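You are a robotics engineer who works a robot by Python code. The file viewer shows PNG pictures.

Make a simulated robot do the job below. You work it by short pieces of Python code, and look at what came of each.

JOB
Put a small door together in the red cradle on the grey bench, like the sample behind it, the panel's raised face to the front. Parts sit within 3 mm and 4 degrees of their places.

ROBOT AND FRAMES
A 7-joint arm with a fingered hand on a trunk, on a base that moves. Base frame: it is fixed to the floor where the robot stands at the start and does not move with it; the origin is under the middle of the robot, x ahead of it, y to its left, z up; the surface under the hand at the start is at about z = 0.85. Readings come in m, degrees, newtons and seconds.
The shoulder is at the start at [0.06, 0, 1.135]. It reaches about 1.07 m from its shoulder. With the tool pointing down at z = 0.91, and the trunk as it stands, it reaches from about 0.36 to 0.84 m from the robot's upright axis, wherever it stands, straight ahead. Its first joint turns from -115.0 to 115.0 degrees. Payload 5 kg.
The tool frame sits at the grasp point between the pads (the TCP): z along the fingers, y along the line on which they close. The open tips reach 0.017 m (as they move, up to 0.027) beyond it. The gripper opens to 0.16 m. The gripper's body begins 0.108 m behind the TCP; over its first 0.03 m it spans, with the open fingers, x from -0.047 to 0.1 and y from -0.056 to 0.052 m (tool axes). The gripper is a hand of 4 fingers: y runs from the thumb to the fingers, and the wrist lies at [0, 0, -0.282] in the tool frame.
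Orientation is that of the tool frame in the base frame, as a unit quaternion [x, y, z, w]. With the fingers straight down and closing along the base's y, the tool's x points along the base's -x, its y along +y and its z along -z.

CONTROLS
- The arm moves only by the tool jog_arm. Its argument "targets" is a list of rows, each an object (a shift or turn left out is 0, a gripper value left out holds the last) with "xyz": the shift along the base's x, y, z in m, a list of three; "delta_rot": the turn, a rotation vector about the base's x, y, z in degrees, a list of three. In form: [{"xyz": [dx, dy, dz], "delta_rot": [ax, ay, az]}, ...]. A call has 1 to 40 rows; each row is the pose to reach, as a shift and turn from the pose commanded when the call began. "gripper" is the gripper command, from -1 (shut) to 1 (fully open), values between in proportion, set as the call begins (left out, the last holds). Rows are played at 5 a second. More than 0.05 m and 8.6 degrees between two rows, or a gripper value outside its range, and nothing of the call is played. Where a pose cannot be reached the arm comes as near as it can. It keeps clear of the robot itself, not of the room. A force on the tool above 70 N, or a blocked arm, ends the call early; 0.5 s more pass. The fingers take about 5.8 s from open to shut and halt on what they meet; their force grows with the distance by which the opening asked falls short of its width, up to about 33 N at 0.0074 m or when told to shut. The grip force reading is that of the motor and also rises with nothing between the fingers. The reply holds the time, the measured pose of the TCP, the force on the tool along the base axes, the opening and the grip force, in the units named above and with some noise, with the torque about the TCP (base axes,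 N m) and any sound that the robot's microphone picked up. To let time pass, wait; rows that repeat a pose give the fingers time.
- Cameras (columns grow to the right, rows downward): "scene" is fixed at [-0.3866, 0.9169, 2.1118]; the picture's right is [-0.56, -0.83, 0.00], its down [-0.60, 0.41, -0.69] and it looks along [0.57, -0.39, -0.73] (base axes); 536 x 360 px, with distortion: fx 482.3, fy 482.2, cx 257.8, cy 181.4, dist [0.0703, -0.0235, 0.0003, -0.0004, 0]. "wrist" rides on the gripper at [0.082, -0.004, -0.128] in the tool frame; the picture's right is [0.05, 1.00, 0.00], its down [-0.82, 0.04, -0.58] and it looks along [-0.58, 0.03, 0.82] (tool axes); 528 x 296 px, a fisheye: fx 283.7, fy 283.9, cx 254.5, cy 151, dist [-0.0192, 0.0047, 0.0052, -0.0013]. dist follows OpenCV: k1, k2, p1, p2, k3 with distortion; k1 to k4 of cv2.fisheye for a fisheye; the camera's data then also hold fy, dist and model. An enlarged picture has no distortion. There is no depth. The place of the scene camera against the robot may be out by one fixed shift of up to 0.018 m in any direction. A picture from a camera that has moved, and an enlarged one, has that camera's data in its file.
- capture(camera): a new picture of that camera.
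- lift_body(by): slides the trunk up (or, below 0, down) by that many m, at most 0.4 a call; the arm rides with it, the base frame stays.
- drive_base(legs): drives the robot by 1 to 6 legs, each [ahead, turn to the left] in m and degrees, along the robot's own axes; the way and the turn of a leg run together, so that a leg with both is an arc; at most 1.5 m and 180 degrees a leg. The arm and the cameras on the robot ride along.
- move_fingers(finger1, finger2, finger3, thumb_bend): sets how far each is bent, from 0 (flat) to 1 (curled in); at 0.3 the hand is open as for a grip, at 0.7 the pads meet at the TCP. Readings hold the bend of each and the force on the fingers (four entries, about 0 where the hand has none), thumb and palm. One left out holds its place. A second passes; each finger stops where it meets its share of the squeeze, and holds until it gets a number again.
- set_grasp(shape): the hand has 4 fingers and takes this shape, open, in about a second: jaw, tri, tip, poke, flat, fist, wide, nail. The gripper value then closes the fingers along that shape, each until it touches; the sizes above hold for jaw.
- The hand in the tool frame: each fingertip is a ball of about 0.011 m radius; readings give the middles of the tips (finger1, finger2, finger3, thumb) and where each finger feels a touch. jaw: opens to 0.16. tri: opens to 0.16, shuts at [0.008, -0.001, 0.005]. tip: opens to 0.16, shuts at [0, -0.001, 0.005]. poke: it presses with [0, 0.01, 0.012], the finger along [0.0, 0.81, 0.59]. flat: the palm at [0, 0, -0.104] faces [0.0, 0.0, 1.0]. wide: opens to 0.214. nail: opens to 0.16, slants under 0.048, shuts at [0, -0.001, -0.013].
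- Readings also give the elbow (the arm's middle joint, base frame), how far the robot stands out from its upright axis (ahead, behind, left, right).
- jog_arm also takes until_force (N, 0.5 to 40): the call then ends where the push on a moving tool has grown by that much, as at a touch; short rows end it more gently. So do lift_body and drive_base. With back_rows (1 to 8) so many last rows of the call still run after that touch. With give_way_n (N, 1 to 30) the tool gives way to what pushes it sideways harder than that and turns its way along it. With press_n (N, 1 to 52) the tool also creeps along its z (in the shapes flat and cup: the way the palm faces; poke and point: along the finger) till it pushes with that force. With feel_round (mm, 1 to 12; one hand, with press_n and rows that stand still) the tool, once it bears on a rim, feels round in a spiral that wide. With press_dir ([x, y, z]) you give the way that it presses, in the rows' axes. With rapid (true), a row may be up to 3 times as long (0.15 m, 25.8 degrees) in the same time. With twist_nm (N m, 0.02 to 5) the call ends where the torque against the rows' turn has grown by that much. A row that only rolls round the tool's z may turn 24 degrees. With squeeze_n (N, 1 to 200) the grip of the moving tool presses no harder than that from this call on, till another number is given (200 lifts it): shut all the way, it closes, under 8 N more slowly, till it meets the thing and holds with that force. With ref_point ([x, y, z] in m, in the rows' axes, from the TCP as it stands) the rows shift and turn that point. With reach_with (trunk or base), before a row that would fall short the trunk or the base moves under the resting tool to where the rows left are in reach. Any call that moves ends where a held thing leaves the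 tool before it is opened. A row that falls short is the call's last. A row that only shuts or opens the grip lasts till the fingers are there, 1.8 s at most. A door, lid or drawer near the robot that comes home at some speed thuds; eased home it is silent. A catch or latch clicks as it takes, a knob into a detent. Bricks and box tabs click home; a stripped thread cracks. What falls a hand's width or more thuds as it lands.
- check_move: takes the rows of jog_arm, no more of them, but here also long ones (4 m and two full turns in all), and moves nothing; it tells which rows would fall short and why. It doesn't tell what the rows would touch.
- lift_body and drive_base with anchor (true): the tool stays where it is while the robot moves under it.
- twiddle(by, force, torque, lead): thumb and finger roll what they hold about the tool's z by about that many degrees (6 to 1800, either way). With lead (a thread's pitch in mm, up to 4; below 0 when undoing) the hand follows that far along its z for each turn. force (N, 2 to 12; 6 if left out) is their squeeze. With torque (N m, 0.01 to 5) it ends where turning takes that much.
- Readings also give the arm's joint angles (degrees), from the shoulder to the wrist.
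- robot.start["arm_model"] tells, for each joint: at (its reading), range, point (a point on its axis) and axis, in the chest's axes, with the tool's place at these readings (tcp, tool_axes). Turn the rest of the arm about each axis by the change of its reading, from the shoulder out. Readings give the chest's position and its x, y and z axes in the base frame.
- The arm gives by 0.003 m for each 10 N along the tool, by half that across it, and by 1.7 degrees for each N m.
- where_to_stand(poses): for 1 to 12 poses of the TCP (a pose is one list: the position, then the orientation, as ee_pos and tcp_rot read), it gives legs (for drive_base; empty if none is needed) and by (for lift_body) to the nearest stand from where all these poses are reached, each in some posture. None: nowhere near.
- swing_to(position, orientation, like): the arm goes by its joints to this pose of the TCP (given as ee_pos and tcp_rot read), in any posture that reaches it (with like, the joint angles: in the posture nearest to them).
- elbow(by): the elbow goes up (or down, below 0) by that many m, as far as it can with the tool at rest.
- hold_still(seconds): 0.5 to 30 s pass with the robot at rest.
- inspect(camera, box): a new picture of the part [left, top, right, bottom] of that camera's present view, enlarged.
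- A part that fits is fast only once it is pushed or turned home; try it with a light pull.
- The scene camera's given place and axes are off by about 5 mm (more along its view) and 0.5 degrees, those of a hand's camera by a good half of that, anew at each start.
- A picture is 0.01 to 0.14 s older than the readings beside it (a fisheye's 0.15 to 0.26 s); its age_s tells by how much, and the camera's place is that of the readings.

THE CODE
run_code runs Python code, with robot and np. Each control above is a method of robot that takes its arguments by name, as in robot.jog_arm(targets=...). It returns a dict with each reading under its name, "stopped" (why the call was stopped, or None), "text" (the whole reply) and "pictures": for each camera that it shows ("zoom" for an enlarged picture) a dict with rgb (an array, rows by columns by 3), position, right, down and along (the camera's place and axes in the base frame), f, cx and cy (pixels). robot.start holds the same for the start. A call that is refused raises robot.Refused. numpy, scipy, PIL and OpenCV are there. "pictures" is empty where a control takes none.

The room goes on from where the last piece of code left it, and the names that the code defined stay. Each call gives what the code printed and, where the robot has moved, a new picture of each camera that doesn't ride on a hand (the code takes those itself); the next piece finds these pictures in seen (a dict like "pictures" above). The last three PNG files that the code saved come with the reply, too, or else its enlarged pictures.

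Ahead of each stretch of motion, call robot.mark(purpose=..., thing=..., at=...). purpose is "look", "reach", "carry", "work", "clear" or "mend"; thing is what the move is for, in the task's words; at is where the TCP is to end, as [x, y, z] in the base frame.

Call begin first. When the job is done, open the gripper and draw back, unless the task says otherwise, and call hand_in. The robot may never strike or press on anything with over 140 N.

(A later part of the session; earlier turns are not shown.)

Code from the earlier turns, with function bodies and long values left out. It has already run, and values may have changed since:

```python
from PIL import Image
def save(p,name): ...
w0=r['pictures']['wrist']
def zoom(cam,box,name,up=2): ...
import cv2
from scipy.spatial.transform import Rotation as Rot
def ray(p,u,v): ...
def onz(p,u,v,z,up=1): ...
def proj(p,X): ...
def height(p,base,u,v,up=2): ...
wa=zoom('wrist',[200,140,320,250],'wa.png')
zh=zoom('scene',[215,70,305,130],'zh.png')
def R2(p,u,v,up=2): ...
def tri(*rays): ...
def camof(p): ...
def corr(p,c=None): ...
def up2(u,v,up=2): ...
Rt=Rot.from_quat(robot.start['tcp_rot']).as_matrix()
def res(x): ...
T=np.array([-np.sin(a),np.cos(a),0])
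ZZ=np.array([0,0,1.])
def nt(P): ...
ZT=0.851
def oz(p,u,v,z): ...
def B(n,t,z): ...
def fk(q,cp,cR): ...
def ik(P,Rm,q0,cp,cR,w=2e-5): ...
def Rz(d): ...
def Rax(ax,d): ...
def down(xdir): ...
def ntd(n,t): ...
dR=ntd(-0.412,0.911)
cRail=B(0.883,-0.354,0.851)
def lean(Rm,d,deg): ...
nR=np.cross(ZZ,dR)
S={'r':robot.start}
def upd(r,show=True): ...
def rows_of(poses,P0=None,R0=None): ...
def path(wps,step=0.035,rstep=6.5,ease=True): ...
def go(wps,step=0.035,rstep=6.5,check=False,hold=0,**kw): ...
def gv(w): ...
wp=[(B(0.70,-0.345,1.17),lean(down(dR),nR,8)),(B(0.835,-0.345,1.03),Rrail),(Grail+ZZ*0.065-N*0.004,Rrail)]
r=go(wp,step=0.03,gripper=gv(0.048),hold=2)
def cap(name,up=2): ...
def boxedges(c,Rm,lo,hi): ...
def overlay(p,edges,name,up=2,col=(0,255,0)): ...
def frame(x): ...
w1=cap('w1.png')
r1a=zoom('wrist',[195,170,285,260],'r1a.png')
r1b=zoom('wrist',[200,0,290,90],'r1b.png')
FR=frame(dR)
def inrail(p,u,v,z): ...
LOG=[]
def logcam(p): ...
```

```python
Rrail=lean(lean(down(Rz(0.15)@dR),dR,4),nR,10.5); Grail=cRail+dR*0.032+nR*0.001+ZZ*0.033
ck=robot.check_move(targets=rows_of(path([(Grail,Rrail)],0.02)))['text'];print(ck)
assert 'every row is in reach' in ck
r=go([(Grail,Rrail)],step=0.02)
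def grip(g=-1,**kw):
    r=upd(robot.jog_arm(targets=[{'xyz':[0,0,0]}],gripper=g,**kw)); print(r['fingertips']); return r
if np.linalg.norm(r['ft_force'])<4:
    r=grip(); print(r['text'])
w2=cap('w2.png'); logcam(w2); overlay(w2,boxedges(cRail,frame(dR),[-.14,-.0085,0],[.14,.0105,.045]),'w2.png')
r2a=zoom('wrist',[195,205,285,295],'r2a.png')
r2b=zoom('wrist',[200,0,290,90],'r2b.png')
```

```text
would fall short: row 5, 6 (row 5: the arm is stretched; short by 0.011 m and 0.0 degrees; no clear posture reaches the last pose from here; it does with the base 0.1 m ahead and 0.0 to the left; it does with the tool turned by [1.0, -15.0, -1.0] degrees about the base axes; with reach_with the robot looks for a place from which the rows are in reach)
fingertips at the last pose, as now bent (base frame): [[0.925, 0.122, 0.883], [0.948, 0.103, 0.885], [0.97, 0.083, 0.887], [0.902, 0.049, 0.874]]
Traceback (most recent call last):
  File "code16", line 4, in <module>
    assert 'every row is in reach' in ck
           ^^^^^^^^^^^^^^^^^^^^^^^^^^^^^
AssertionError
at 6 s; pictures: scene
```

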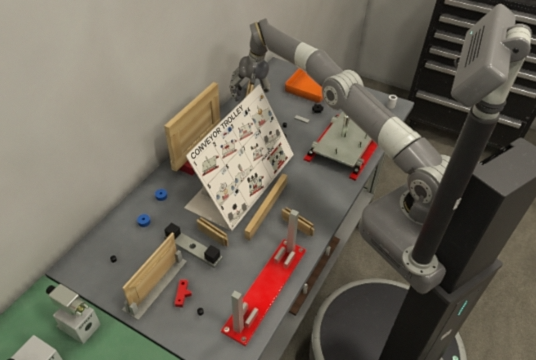

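```python
import re,json
def cmd_off():
    t=robot.check_move(targets=[{'xyz':[0,0,0]}])['text']; ft=np.array(json.loads(re.search(r'\(base frame\): (\[\[.*\]\])',t).group(1)))
    return (ft-(S['P']+np.array(S['r']['fingertips'])@S['R'].T)).mean(0)
off=cmd_off();print('cmd-meas',nt(off))
Rrail=lean(lean(down(Rz(0.15)@dR),dR,5),nR,12); Grail=cRail+dR*0.033+nR*0.001+ZZ*0.033
S['P']=S['P']+off
ck=robot.check_move(targets=rows_of(path([(Grail,Rrail)],0.02)))['text'];print(ck)
assert 'every row is in reach' in ck
r=go([(Grail,Rrail)],step=0.02)
def grip(g=-1,**kw):
    r=upd(robot.jog_arm(targets=[{'xyz':[0,0,0]}],gripper=g,**kw)); print(r['fingertips']); return r
if np.linalg.norm(r['ft_force'])<4 and np.linalg.norm(S['P']-Grail)<0.004:
    r=grip(); print(r['text'])
w2=cap('w2.png'); logcam(w2); overlay(w2,boxedges(cRail,frame(dR),[-.14,-.0085,0],[.14,.0105,.045]),'w2.png')
r2a=zoom('wrist',[195,205,285,295],'r2a.png')
r2b=zoom('wrist',[200,0,290,90],'r2b.png')
```

```text
cmd-meas [0.0012 0.001  0.0008]
every row is in reach
fingertips at the last pose, as now bent (base frame): [[0.924, 0.122, 0.883], [0.946, 0.102, 0.885], [0.969, 0.082, 0.888], [0.901, 0.049, 0.872]]
t 7.2 stop None nt [ 0.8696 -0.3248  0.8845] F [ 0.3 -0.7  1.2] M [ 0.04 -0.02  0.02] gap 0.0493 gf 0.1 ff [0.0, 0.0, 0.1, 0.0, 0.1, 0.0] q [-2.6, 76.3, 4.1, 23.7, -21.7, 80.5, -69.1]
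  err mm [ 1.1 -0.4  0.5] deg [ 0.02 -0.01 -0.15]
t 9.7 stop None nt [ 0.869  -0.3247  0.8839] F [ 0.1 -0.2 -0.6] M [ 0.   -0.01  0.  ] gap 0.0173 gf 33.3 ff [9.4, 9.1, 8.8, 0.0, 27.4, 0.0] q [-2.6, 76.3, 4.1, 23.7, -21.7, 80.5, -69.1]
[[0.0298, 0.0179, 0.006], [-0.0004, 0.0181, 0.0072], [-0.03, 0.017, 0.005], [-0.0003, -0.0187, 0.0031]]
time_s: 9.7
ee_pos: [0.9246, 0.0762, 0.8839]
tcp_rot: [0.348, 0.931, 0.083, 0.077]
ft_force: [0.2, -0.1, -0.6]
mean force: [0.28, -0.12, 0.14]
moment: [0.01, -0.01, 0.0]
finger_gap: 0.0173
gripper_force: 33.3
shape: jaw
bend: [0.67, 0.67, 0.67, 0.66]
finger forces: [9.4, 9.1, 8.8, 0.0, 27.4, 0.0]
fingertips: [[0.0298, 0.0179, 0.006], [-0.0004, 0.0181, 0.0072], [-0.03, 0.017, 0.005], [-0.0003, -0.0187, 0.0031]]
touch: [[0.0307, 0.01, 0.004], [0.0004, 0.01, 0.0032], [-0.0304, 0.01, 0.0037], [-0.0005, -0.0099, 0.0054]]
joint angles: [-2.6, 76.3, 4.1, 23.7, -21.7, 80.5, -69.1]
elbow: [0.4751, 0.018, 1.1853]
joints allow a turn about the tool's z of: [250.0, -100.0]
trunk travel left (down, up): [-0.744, 0.246]
robot x, y, heading: [0.0306, -0.0011, 0.2]
stands out: [0.962, 0.302, 0.345, 0.345]
chest position: [0.0311, -0.0003, 1.1357]
chest axes: [[1.0, 0.0, -0.0002], [0.0, 1.0, -0.0001], [0.0002, 0.0001, 1.0]]
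cam in tool [ 0.0822 -0.0035 -0.1261] [-28.0842 -26.6615  84.1823]
r2a.png (528, 528, 3) 1403.5 345.5 -270.7
r2b.png (528, 528, 3) 1379.7 317.0 829.4
at 10 s; pictures: scene, w2.png, r2a.png, r2b.png
```

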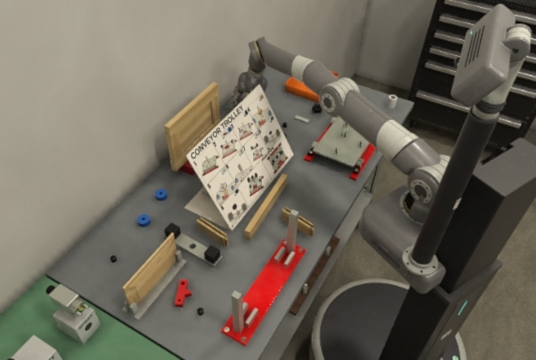

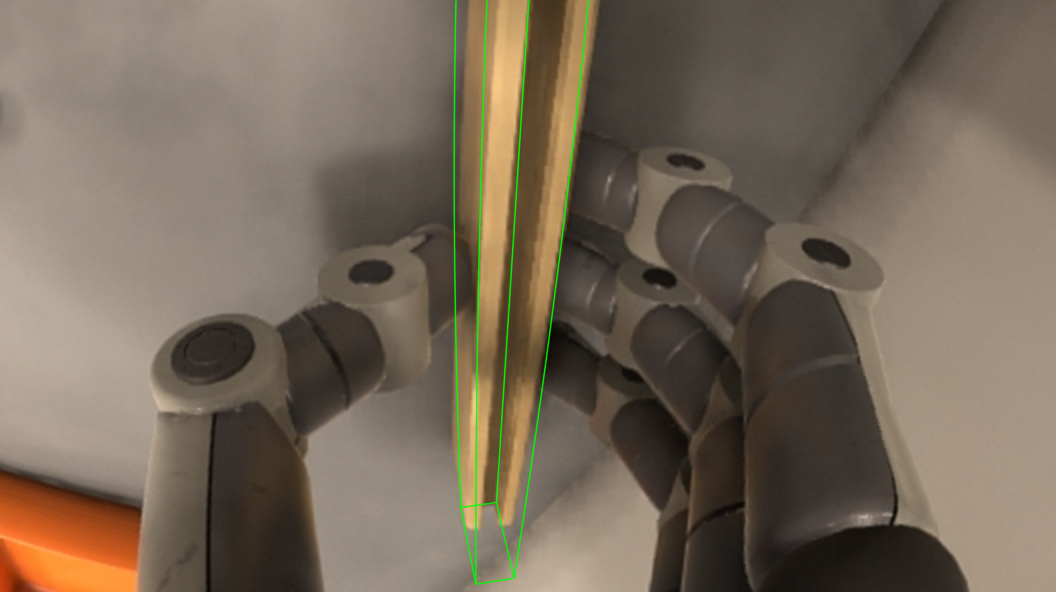

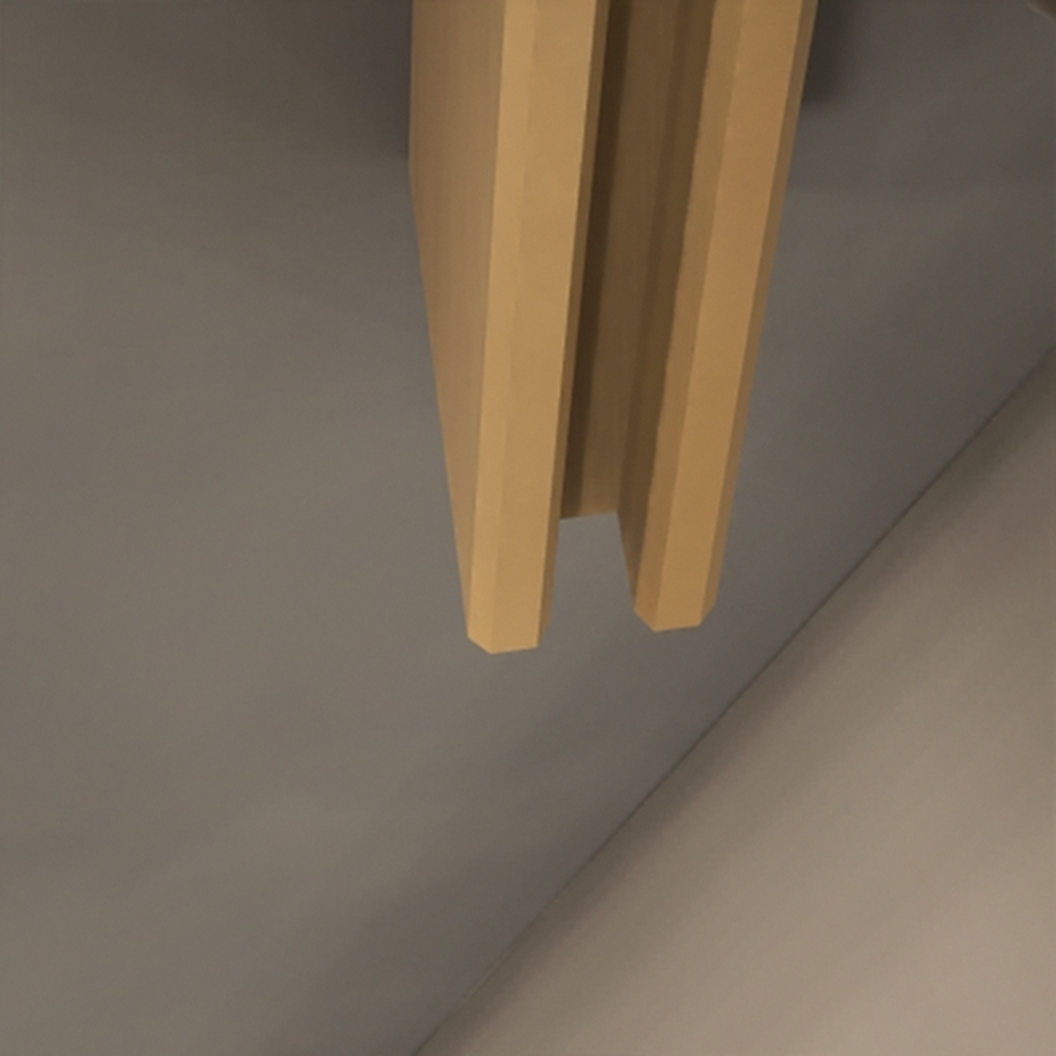

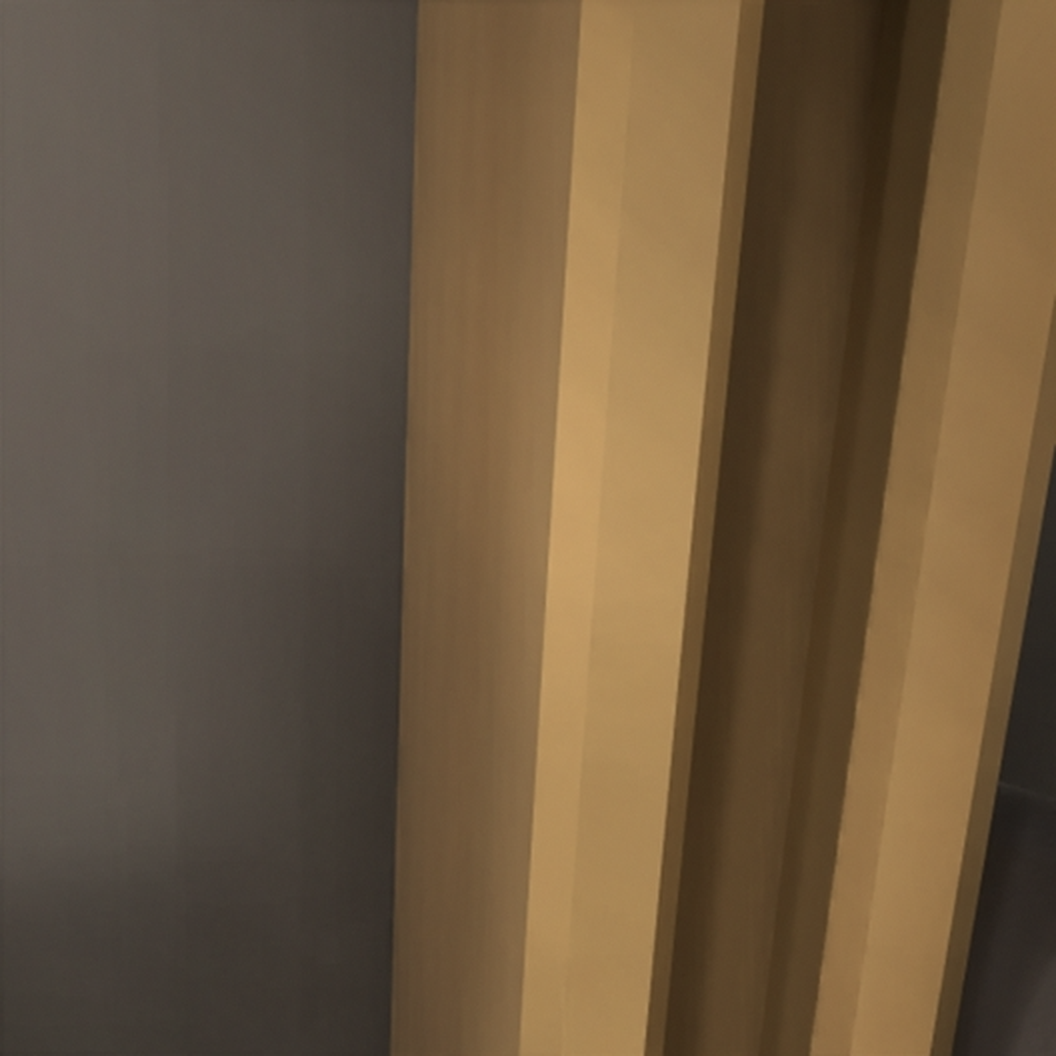

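```python
wall=[(B(0.9811,-0.572,ZT),B(0.9843,-0.24,ZT))]
w2=cap('w2.png'); print(w2['position'],w2['along'],w1['position'],w1['along'],r2a['position'],r2a['along'])
overlay(w2,wall+boxedges(cRail,frame(dR),[-.14,-.0085,0],[.14,.0105,.045]),'w2.png')
overlay(w1,wall+boxedges(cRail,frame(dR),[-.14,-.0085,0],[.14,.0105,.045]),'w1.png')
z=zoom('scene',[215,50,305,110],'s1.png'); overlay(z,wall+boxedges(cRail,frame(dR),[-.14,-.0085,0],[.14,.0105,.045]),'s1.png')
for q in [(490,653),(538,647),(654,631),(701,624)]: print(inrail(r2a,*q,.896))
```

```text
[0.8357 0.1151 0.999 ] [ 0.6122 -0.2758 -0.741 ] [0.8295 0.1123 1.0713] [ 0.6052 -0.2651 -0.7507] [0.8357 0.1151 0.999 ] [ 0.6122 -0.2758 -0.741 ]
s1.png (357, 536, 3) 2878.3 254.7 781.7
[-78.8247  12.1847  45.    ]
[-79.2045   8.5313  45.    ]
[-79.9016  -0.4227  45.    ]
[-80.1067  -4.0979  45.    ]
at 10 s; pictures: w2.png, w1.png, s1.png
```

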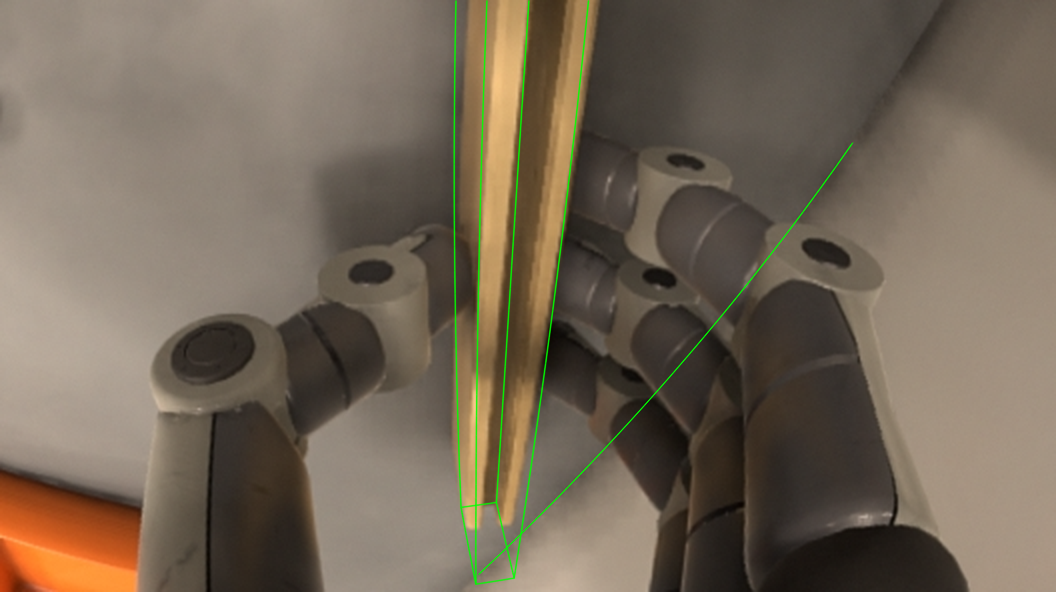

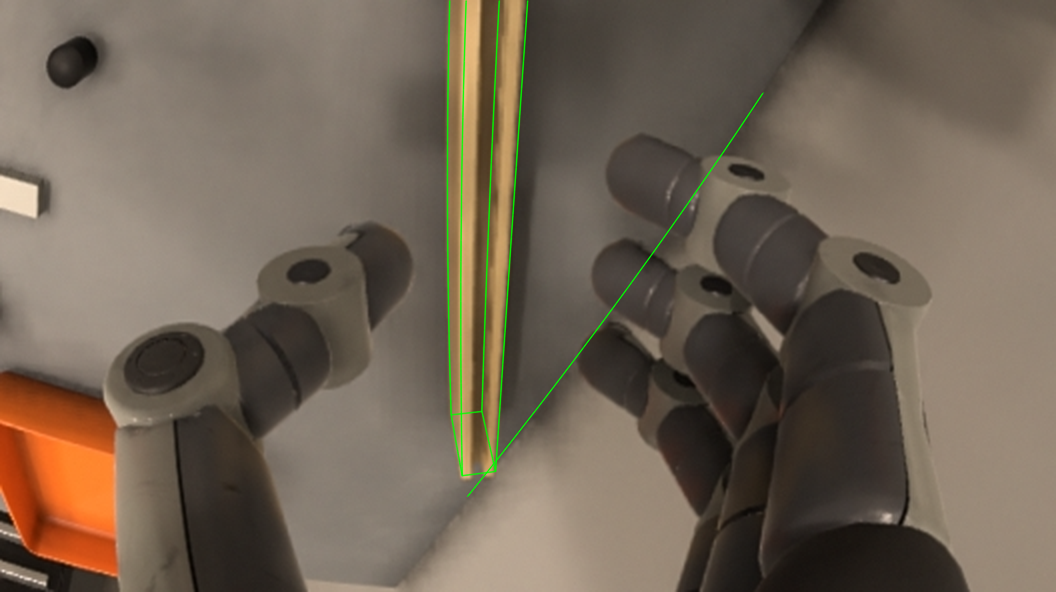

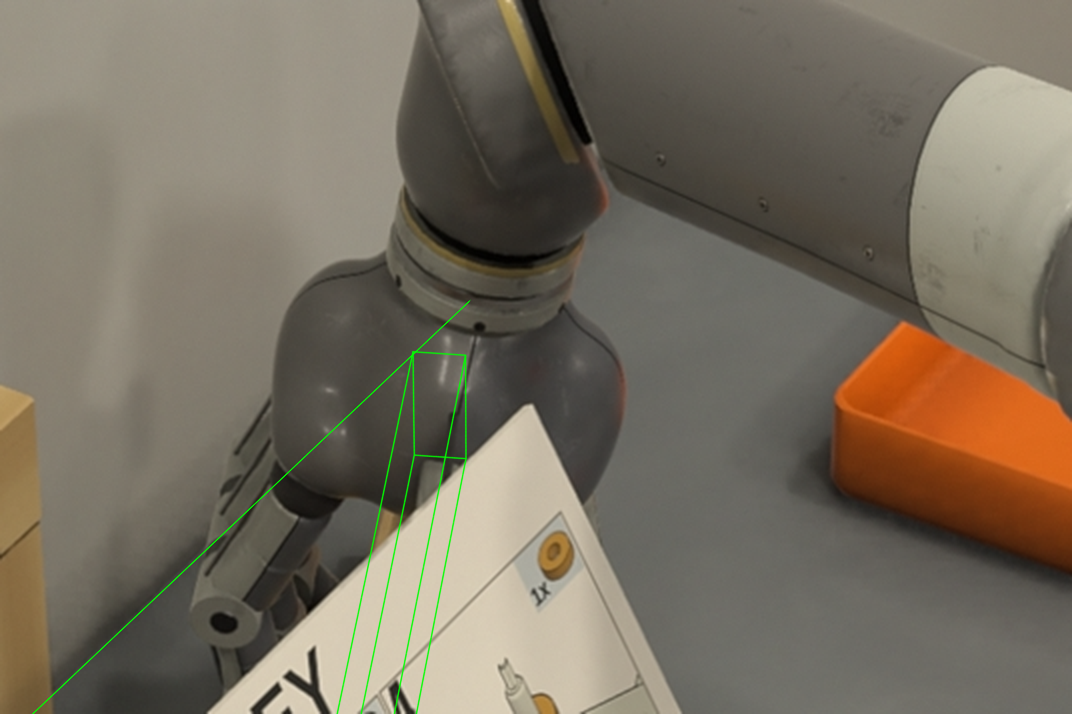

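```python
def ortho(p,o,ex,ey,xr,yr,res=0.0005):
    xs=np.arange(xr[0],xr[1],res);ys=np.arange(yr[0],yr[1],res)
    X=o+xs[None,:,None]*ex+ys[:,None,None]*ey
    q=corr(p);uv=proj(q,X.reshape(-1,3)).reshape(len(ys),len(xs),2).astype(np.float32)
    uv[((X-q['position'])@q['along'])<0]=-10
    return cv2.remap(p['rgb'].astype('uint8'),uv[...,0],uv[...,1],cv2.INTER_CUBIC)
ims=[ortho(p,cRail,-nR,-dR,(-.15,.15),(-.16,.25),0.0007) for p in (w0,w1,w2)]
Image.fromarray(np.hstack(ims)).save('o.png')
r2c=zoom('wrist',[100,0,400,296],'r2c.png')
```

```text
r2c.png (528, 528, 3) 396.5 273.8 270.4
at 10 s; pictures: o.png, r2c.png
```

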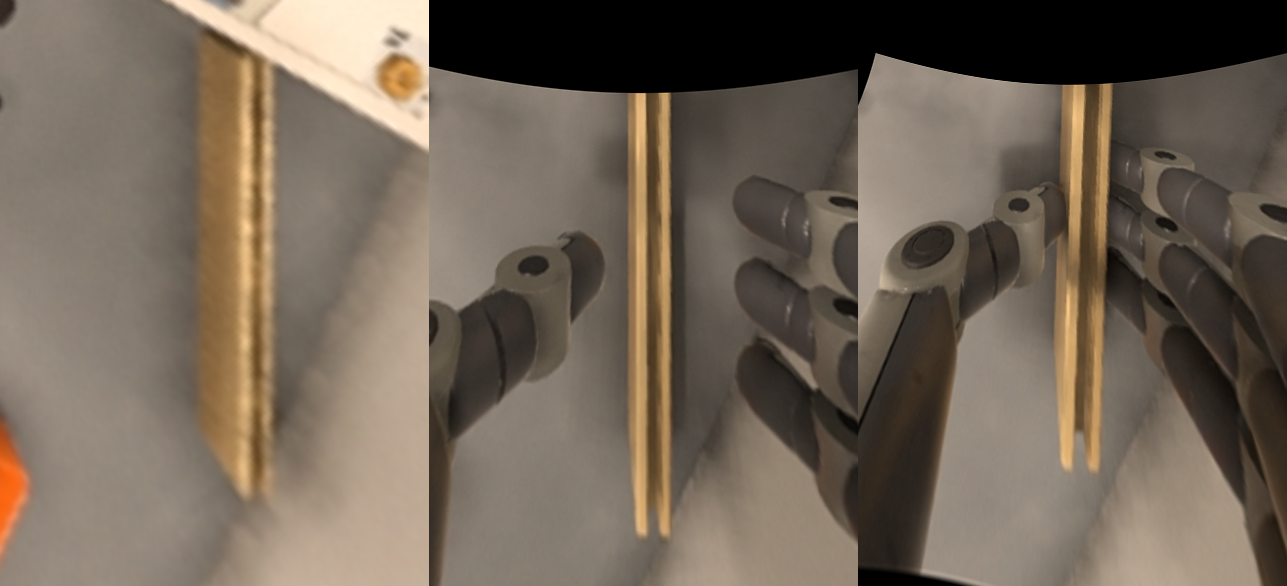

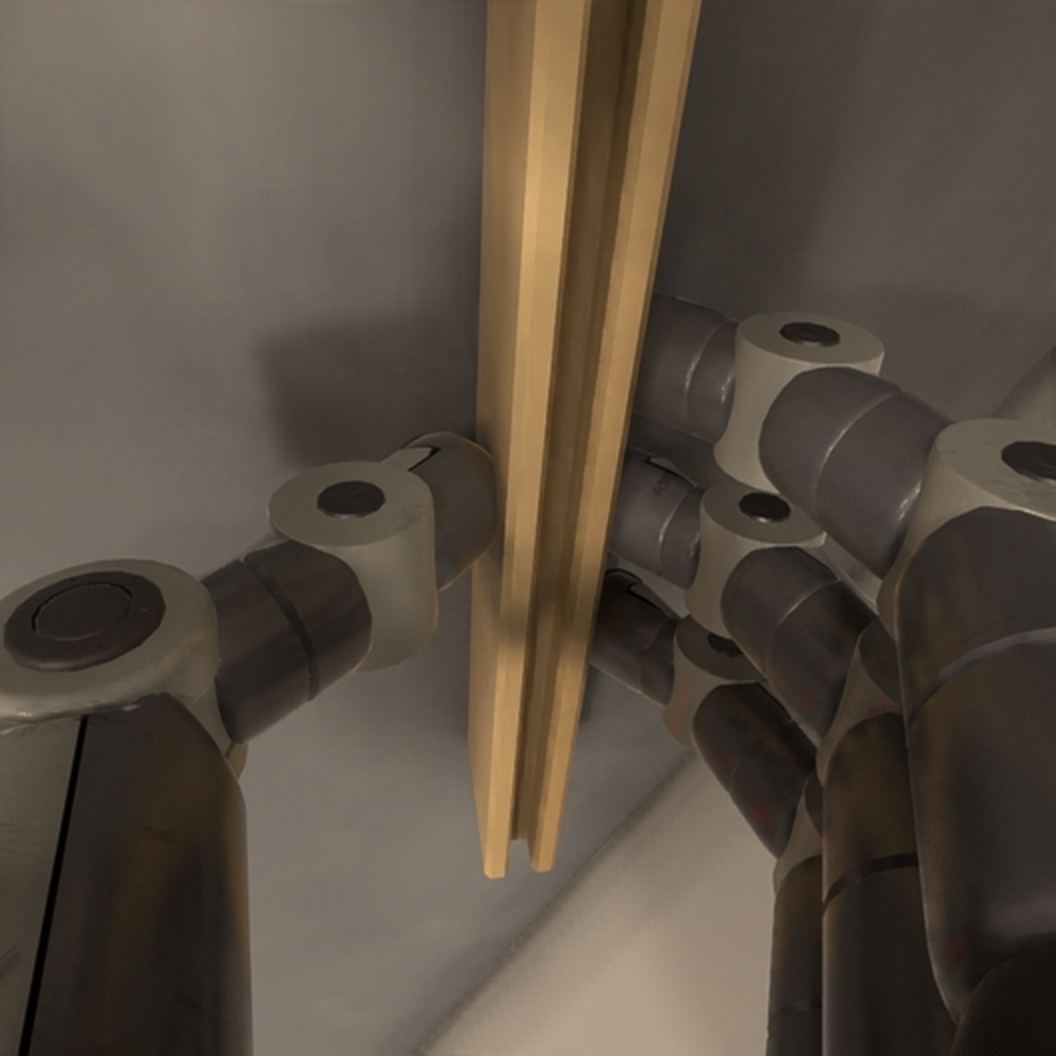

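```python
# rail frame in the tool (first guess); rail x runs to the near end, origin at the middle of its underside
Rr=frame(Rz(-1.2)@dR); cr=cRail+dR*0.0605
HR=S['R'].T@Rr; Hp=S['R'].T@(cr-S['P']); print(Hp)
def tool_for(c,Ro,Hp_=None,HR_=None):
    Hp_=Hp if Hp_ is None else Hp_; HR_=HR if HR_ is None else HR_
    Rm=Ro@HR_.T; return c-Rm@Hp_,Rm
CR=B(0.3922,0.3428,0.861); FC=frame(T)
Pp,Rp=tool_for(CR,FC); print(nt(Pp))
Rnow=S['R'].copy()
wp=[(B(0.860,-0.335,0.935),Rnow),(B(0.810,-0.412,0.995),Rnow),(B(0.68,-0.43,1.13),Rz(-22)@Rnow),(B(0.52,-0.22,1.19),Rz(-66)@Rnow)]
ps=go(wp,check=True)
for P,Rm in ps[::2]: print(nt(P+Rm@(Hp+HR@[.14,0,0])),nt(P+Rm@(Hp+HR@[-.14,0,0])))
```

```text
[ 0.0308 -0.0062  0.0297]
[0.3921 0.3147 0.8939]
21 every row is in reach
fingertips at the last pose, as now bent (base frame): [[0.59, 0.045, 1.185], [0.581, 0.016, 1.188], [0.571, -0.012, 1.192], [0.546, 0.027, 1.183]]
[ 0.8014 -0.1715  0.8673] [ 0.9114 -0.429   0.8673]
[ 0.7827 -0.198   0.9219] [ 0.8927 -0.4555  0.9219]
[ 0.7518 -0.2477  0.9521] [ 0.8618 -0.5051  0.9521]
[ 0.7327 -0.2687  0.9995] [ 0.8154 -0.5362  0.9995]
[ 0.7085 -0.2735  1.0479] [ 0.7591 -0.5489  1.0479]
[ 0.6813 -0.2659  1.091 ] [ 0.6953 -0.5456  1.091 ]
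[ 0.6678 -0.2395  1.1178] [ 0.6246 -0.5161  1.1178]
[ 0.6572 -0.2032  1.1383] [ 0.5594 -0.4656  1.1383]
[ 0.6476 -0.1622  1.1509] [ 0.5058 -0.4036  1.1509]
[ 0.6385 -0.1183  1.1565] [ 0.4619 -0.3356  1.1565]
[ 0.6344 -0.0968  1.1571] [ 0.4439 -0.3021  1.1571]
at 10 s; pictures: scene
```

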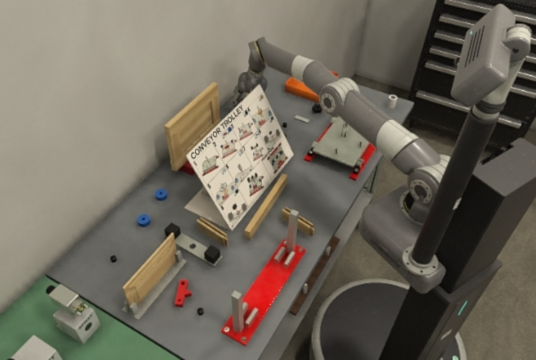

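```python
robot.mark(purpose='carry',thing='bottom rail of the door',at=list(map(float,Pp)))
wp=[(B(0.860,-0.335,0.935),Rnow),(B(0.810,-0.412,0.995),Rnow),(B(0.68,-0.43,1.14),Rz(-18)@Rnow),(B(0.512,-0.085,1.175),Rz(-50)@Rp)]
r=go(wp,step=0.03)
if r['stopped'] is None and r['finger_gap']>0.012:
    w3=cap('w3.png'); logcam(w3)
    r=upd(robot.drive_base(legs=[[0,50]])); print(r['text'])
w4=cap('w4.png'); logcam(w4)
```

```text
t 15.6 stop None nt [ 0.5112 -0.0842  1.172 ] F [-0.5 -0.3 -1.3] M [-0.01  0.02  0.02] gap 0.0176 gf 33.2 ff [9.4, 9.0, 9.1, 0.0, 27.7, 0.1] q [-19.5, -2.8, 7.7, 109.5, -37.1, 82.9, 31.7]
  err mm [-0.8  0.8 -3. ] deg [-0.29 -0.18 -0.02]
cam in tool [ 0.0828 -0.0047 -0.1281] [-28.2408 -26.6723  83.9109]
t 18.3 stop None nt [0.3965 0.3078 1.1733] F [-0.2 -0.7 -2.3] M [-0.04  0.01 -0.02] gap 0.0174 gf 33.5 ff [9.4, 9.3, 8.9, 0.0, 27.8, 0.0] q [-19.5, -2.8, 7.7, 109.5, -37.0, 82.9, 31.5]
time_s: 18.3
ee_pos: [0.2277, 0.4473, 1.1733]
tcp_rot: [0.532, 0.839, 0.067, 0.095]
ft_force: [0.1, -0.7, -2.3]
moment: [-0.04, -0.01, -0.02]
finger_gap: 0.0174
gripper_force: 33.5
shape: jaw
bend: [0.67, 0.67, 0.67, 0.66]
finger forces: [9.4, 9.3, 8.9, 0.0, 27.8, 0.0]
fingertips: [[0.0298, 0.0179, 0.006], [-0.0004, 0.017, 0.0047], [-0.03, 0.017, 0.005], [-0.0003, -0.0187, 0.0031]]
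touch: [[0.0296, 0.0096, 0.0038], [-0.0002, 0.0105, 0.0041], [-0.0308, 0.0089, 0.004], [-0.0002, -0.0096, 0.0045]]
joint angles: [-19.5, -2.8, 7.7, 109.5, -37.0, 82.9, 31.5]
elbow: [0.0696, 0.0679, 1.52]
trunk travel left (down, up): [-0.744, 0.246]
robot x, y, heading: [0.0328, 0.0013, 49.2]
stands out: [0.541, 0.302, 0.345, 0.345]
chest position: [0.0311, -0.0003, 1.1357]
chest axes: [[0.6519, 0.7583, -0.0002], [-0.7583, 0.6519, 0.0001], [0.0002, 0.0001, 1.0]]
cam in tool [ 0.0811 -0.0037 -0.1265] [-27.9581 -26.7161  83.9497]
at 18 s; pictures: scene, w3.png, w4.png
```

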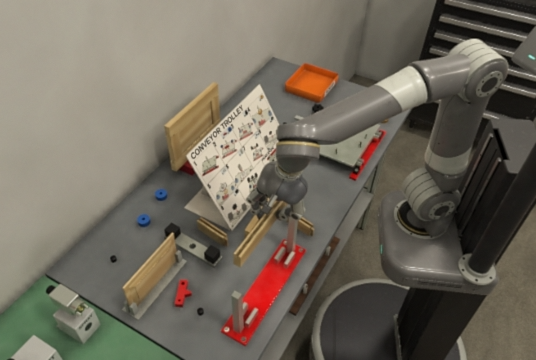

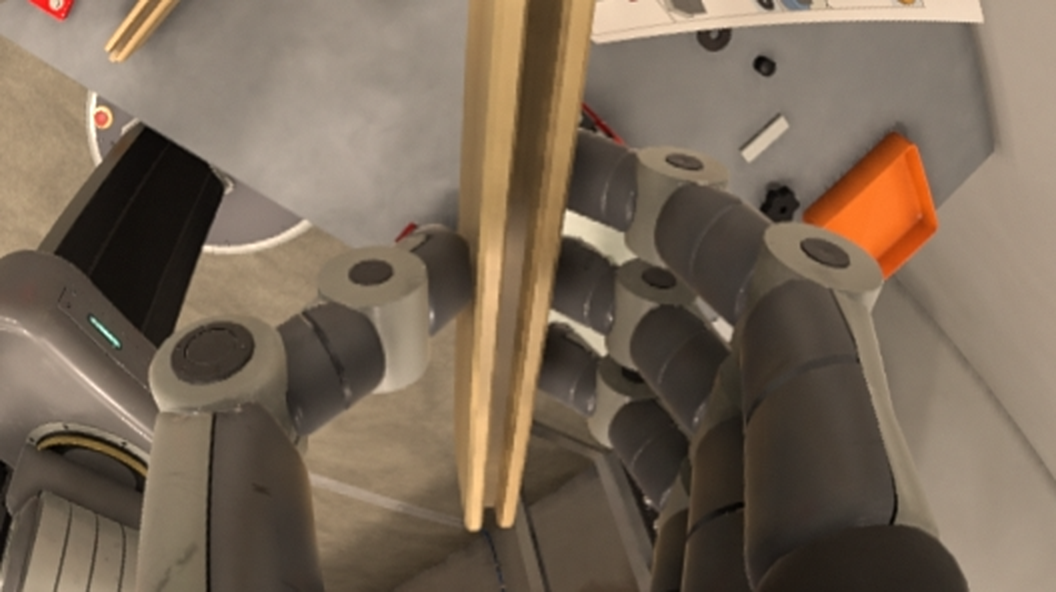

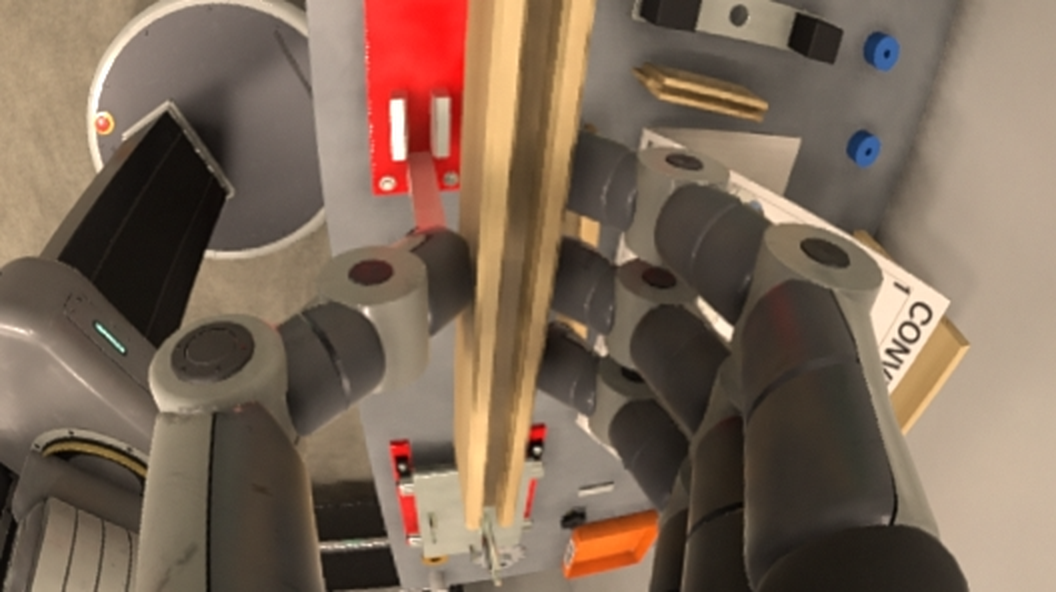

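```python
c4=zoom('wrist',[170,35,255,120],'c4.png')
s4=zoom('scene',[210,190,330,270],'s4.png')
b4=zoom('wrist',[305,0,405,100],'b4.png')
```

```text
c4.png (528, 528, 3) 1552.2 517.0 697.8
s4.png (357, 536, 3) 2156.3 213.4 -38.2
b4.png (528, 528, 3) 1085.9 -198.0 727.5
at 18 s; pictures: c4.png, s4.png, b4.png
```

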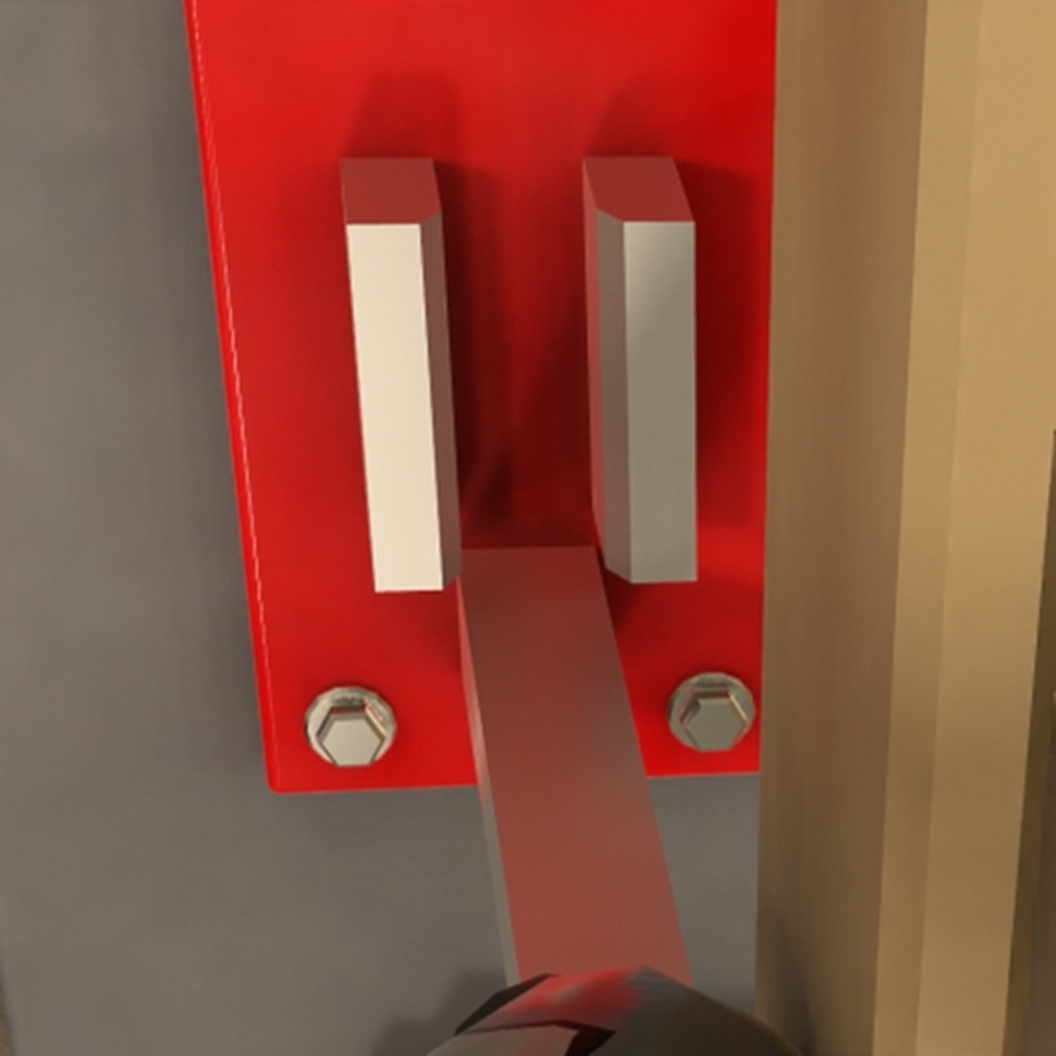

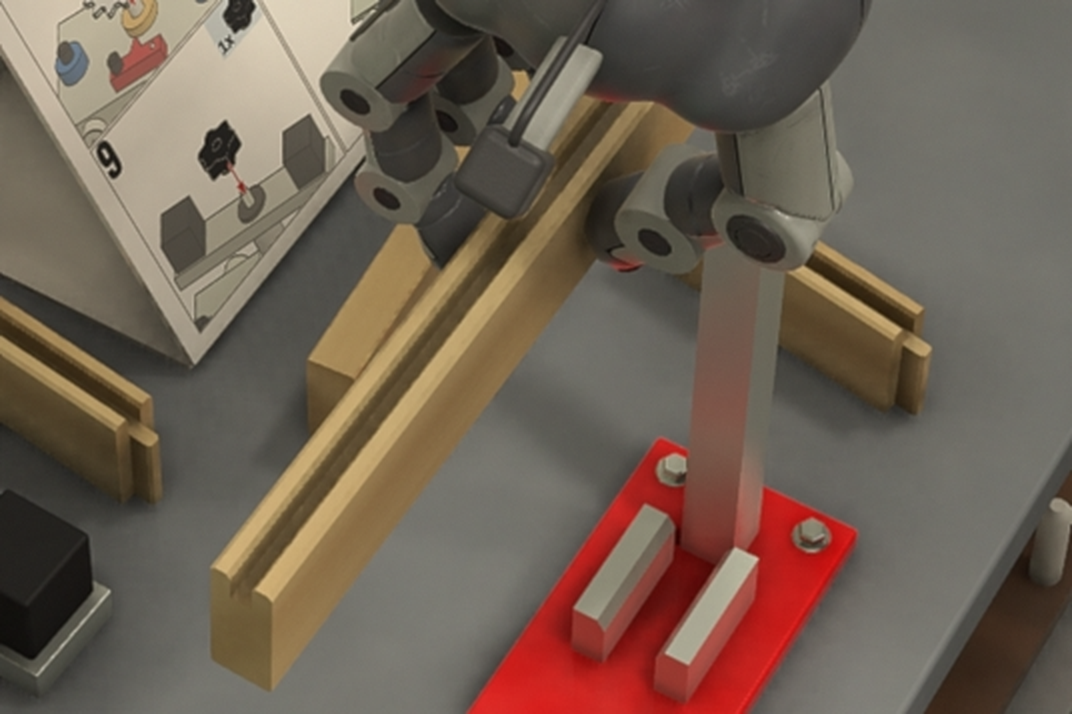

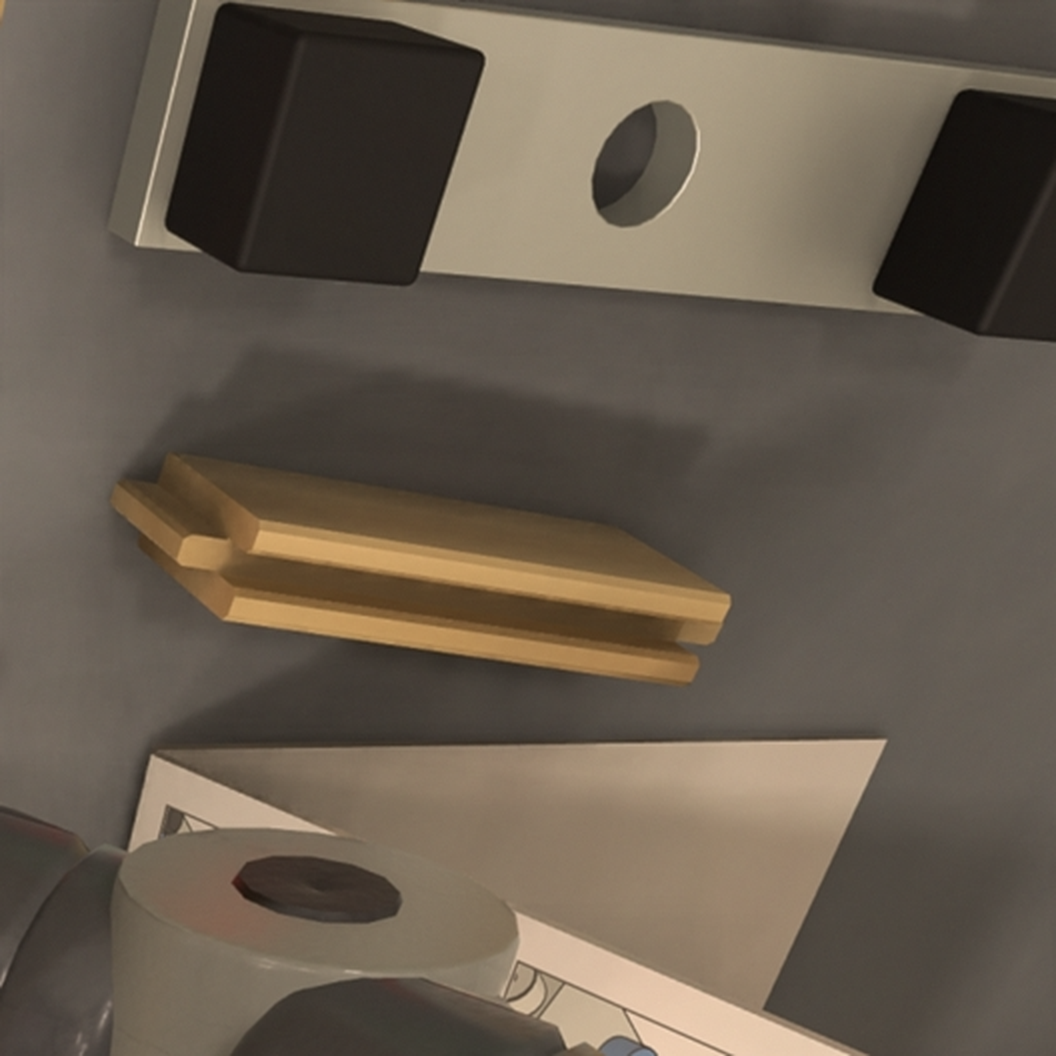

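```python
r4a=zoom('wrist',[195,205,285,295],'r4a.png')
r4b=zoom('wrist',[220,0,310,90],'r4b.png')
s4b=zoom('scene',[205,225,295,285],'s4b.png')
```

```text
r4a.png (528, 528, 3) 1403.5 345.5 -270.7
r4b.png (528, 528, 3) 1379.7 205.1 829.4
s4b.png (357, 536, 3) 2875.7 314.3 -259.0
at 18 s; pictures: r4a.png, r4b.png, s4b.png
```

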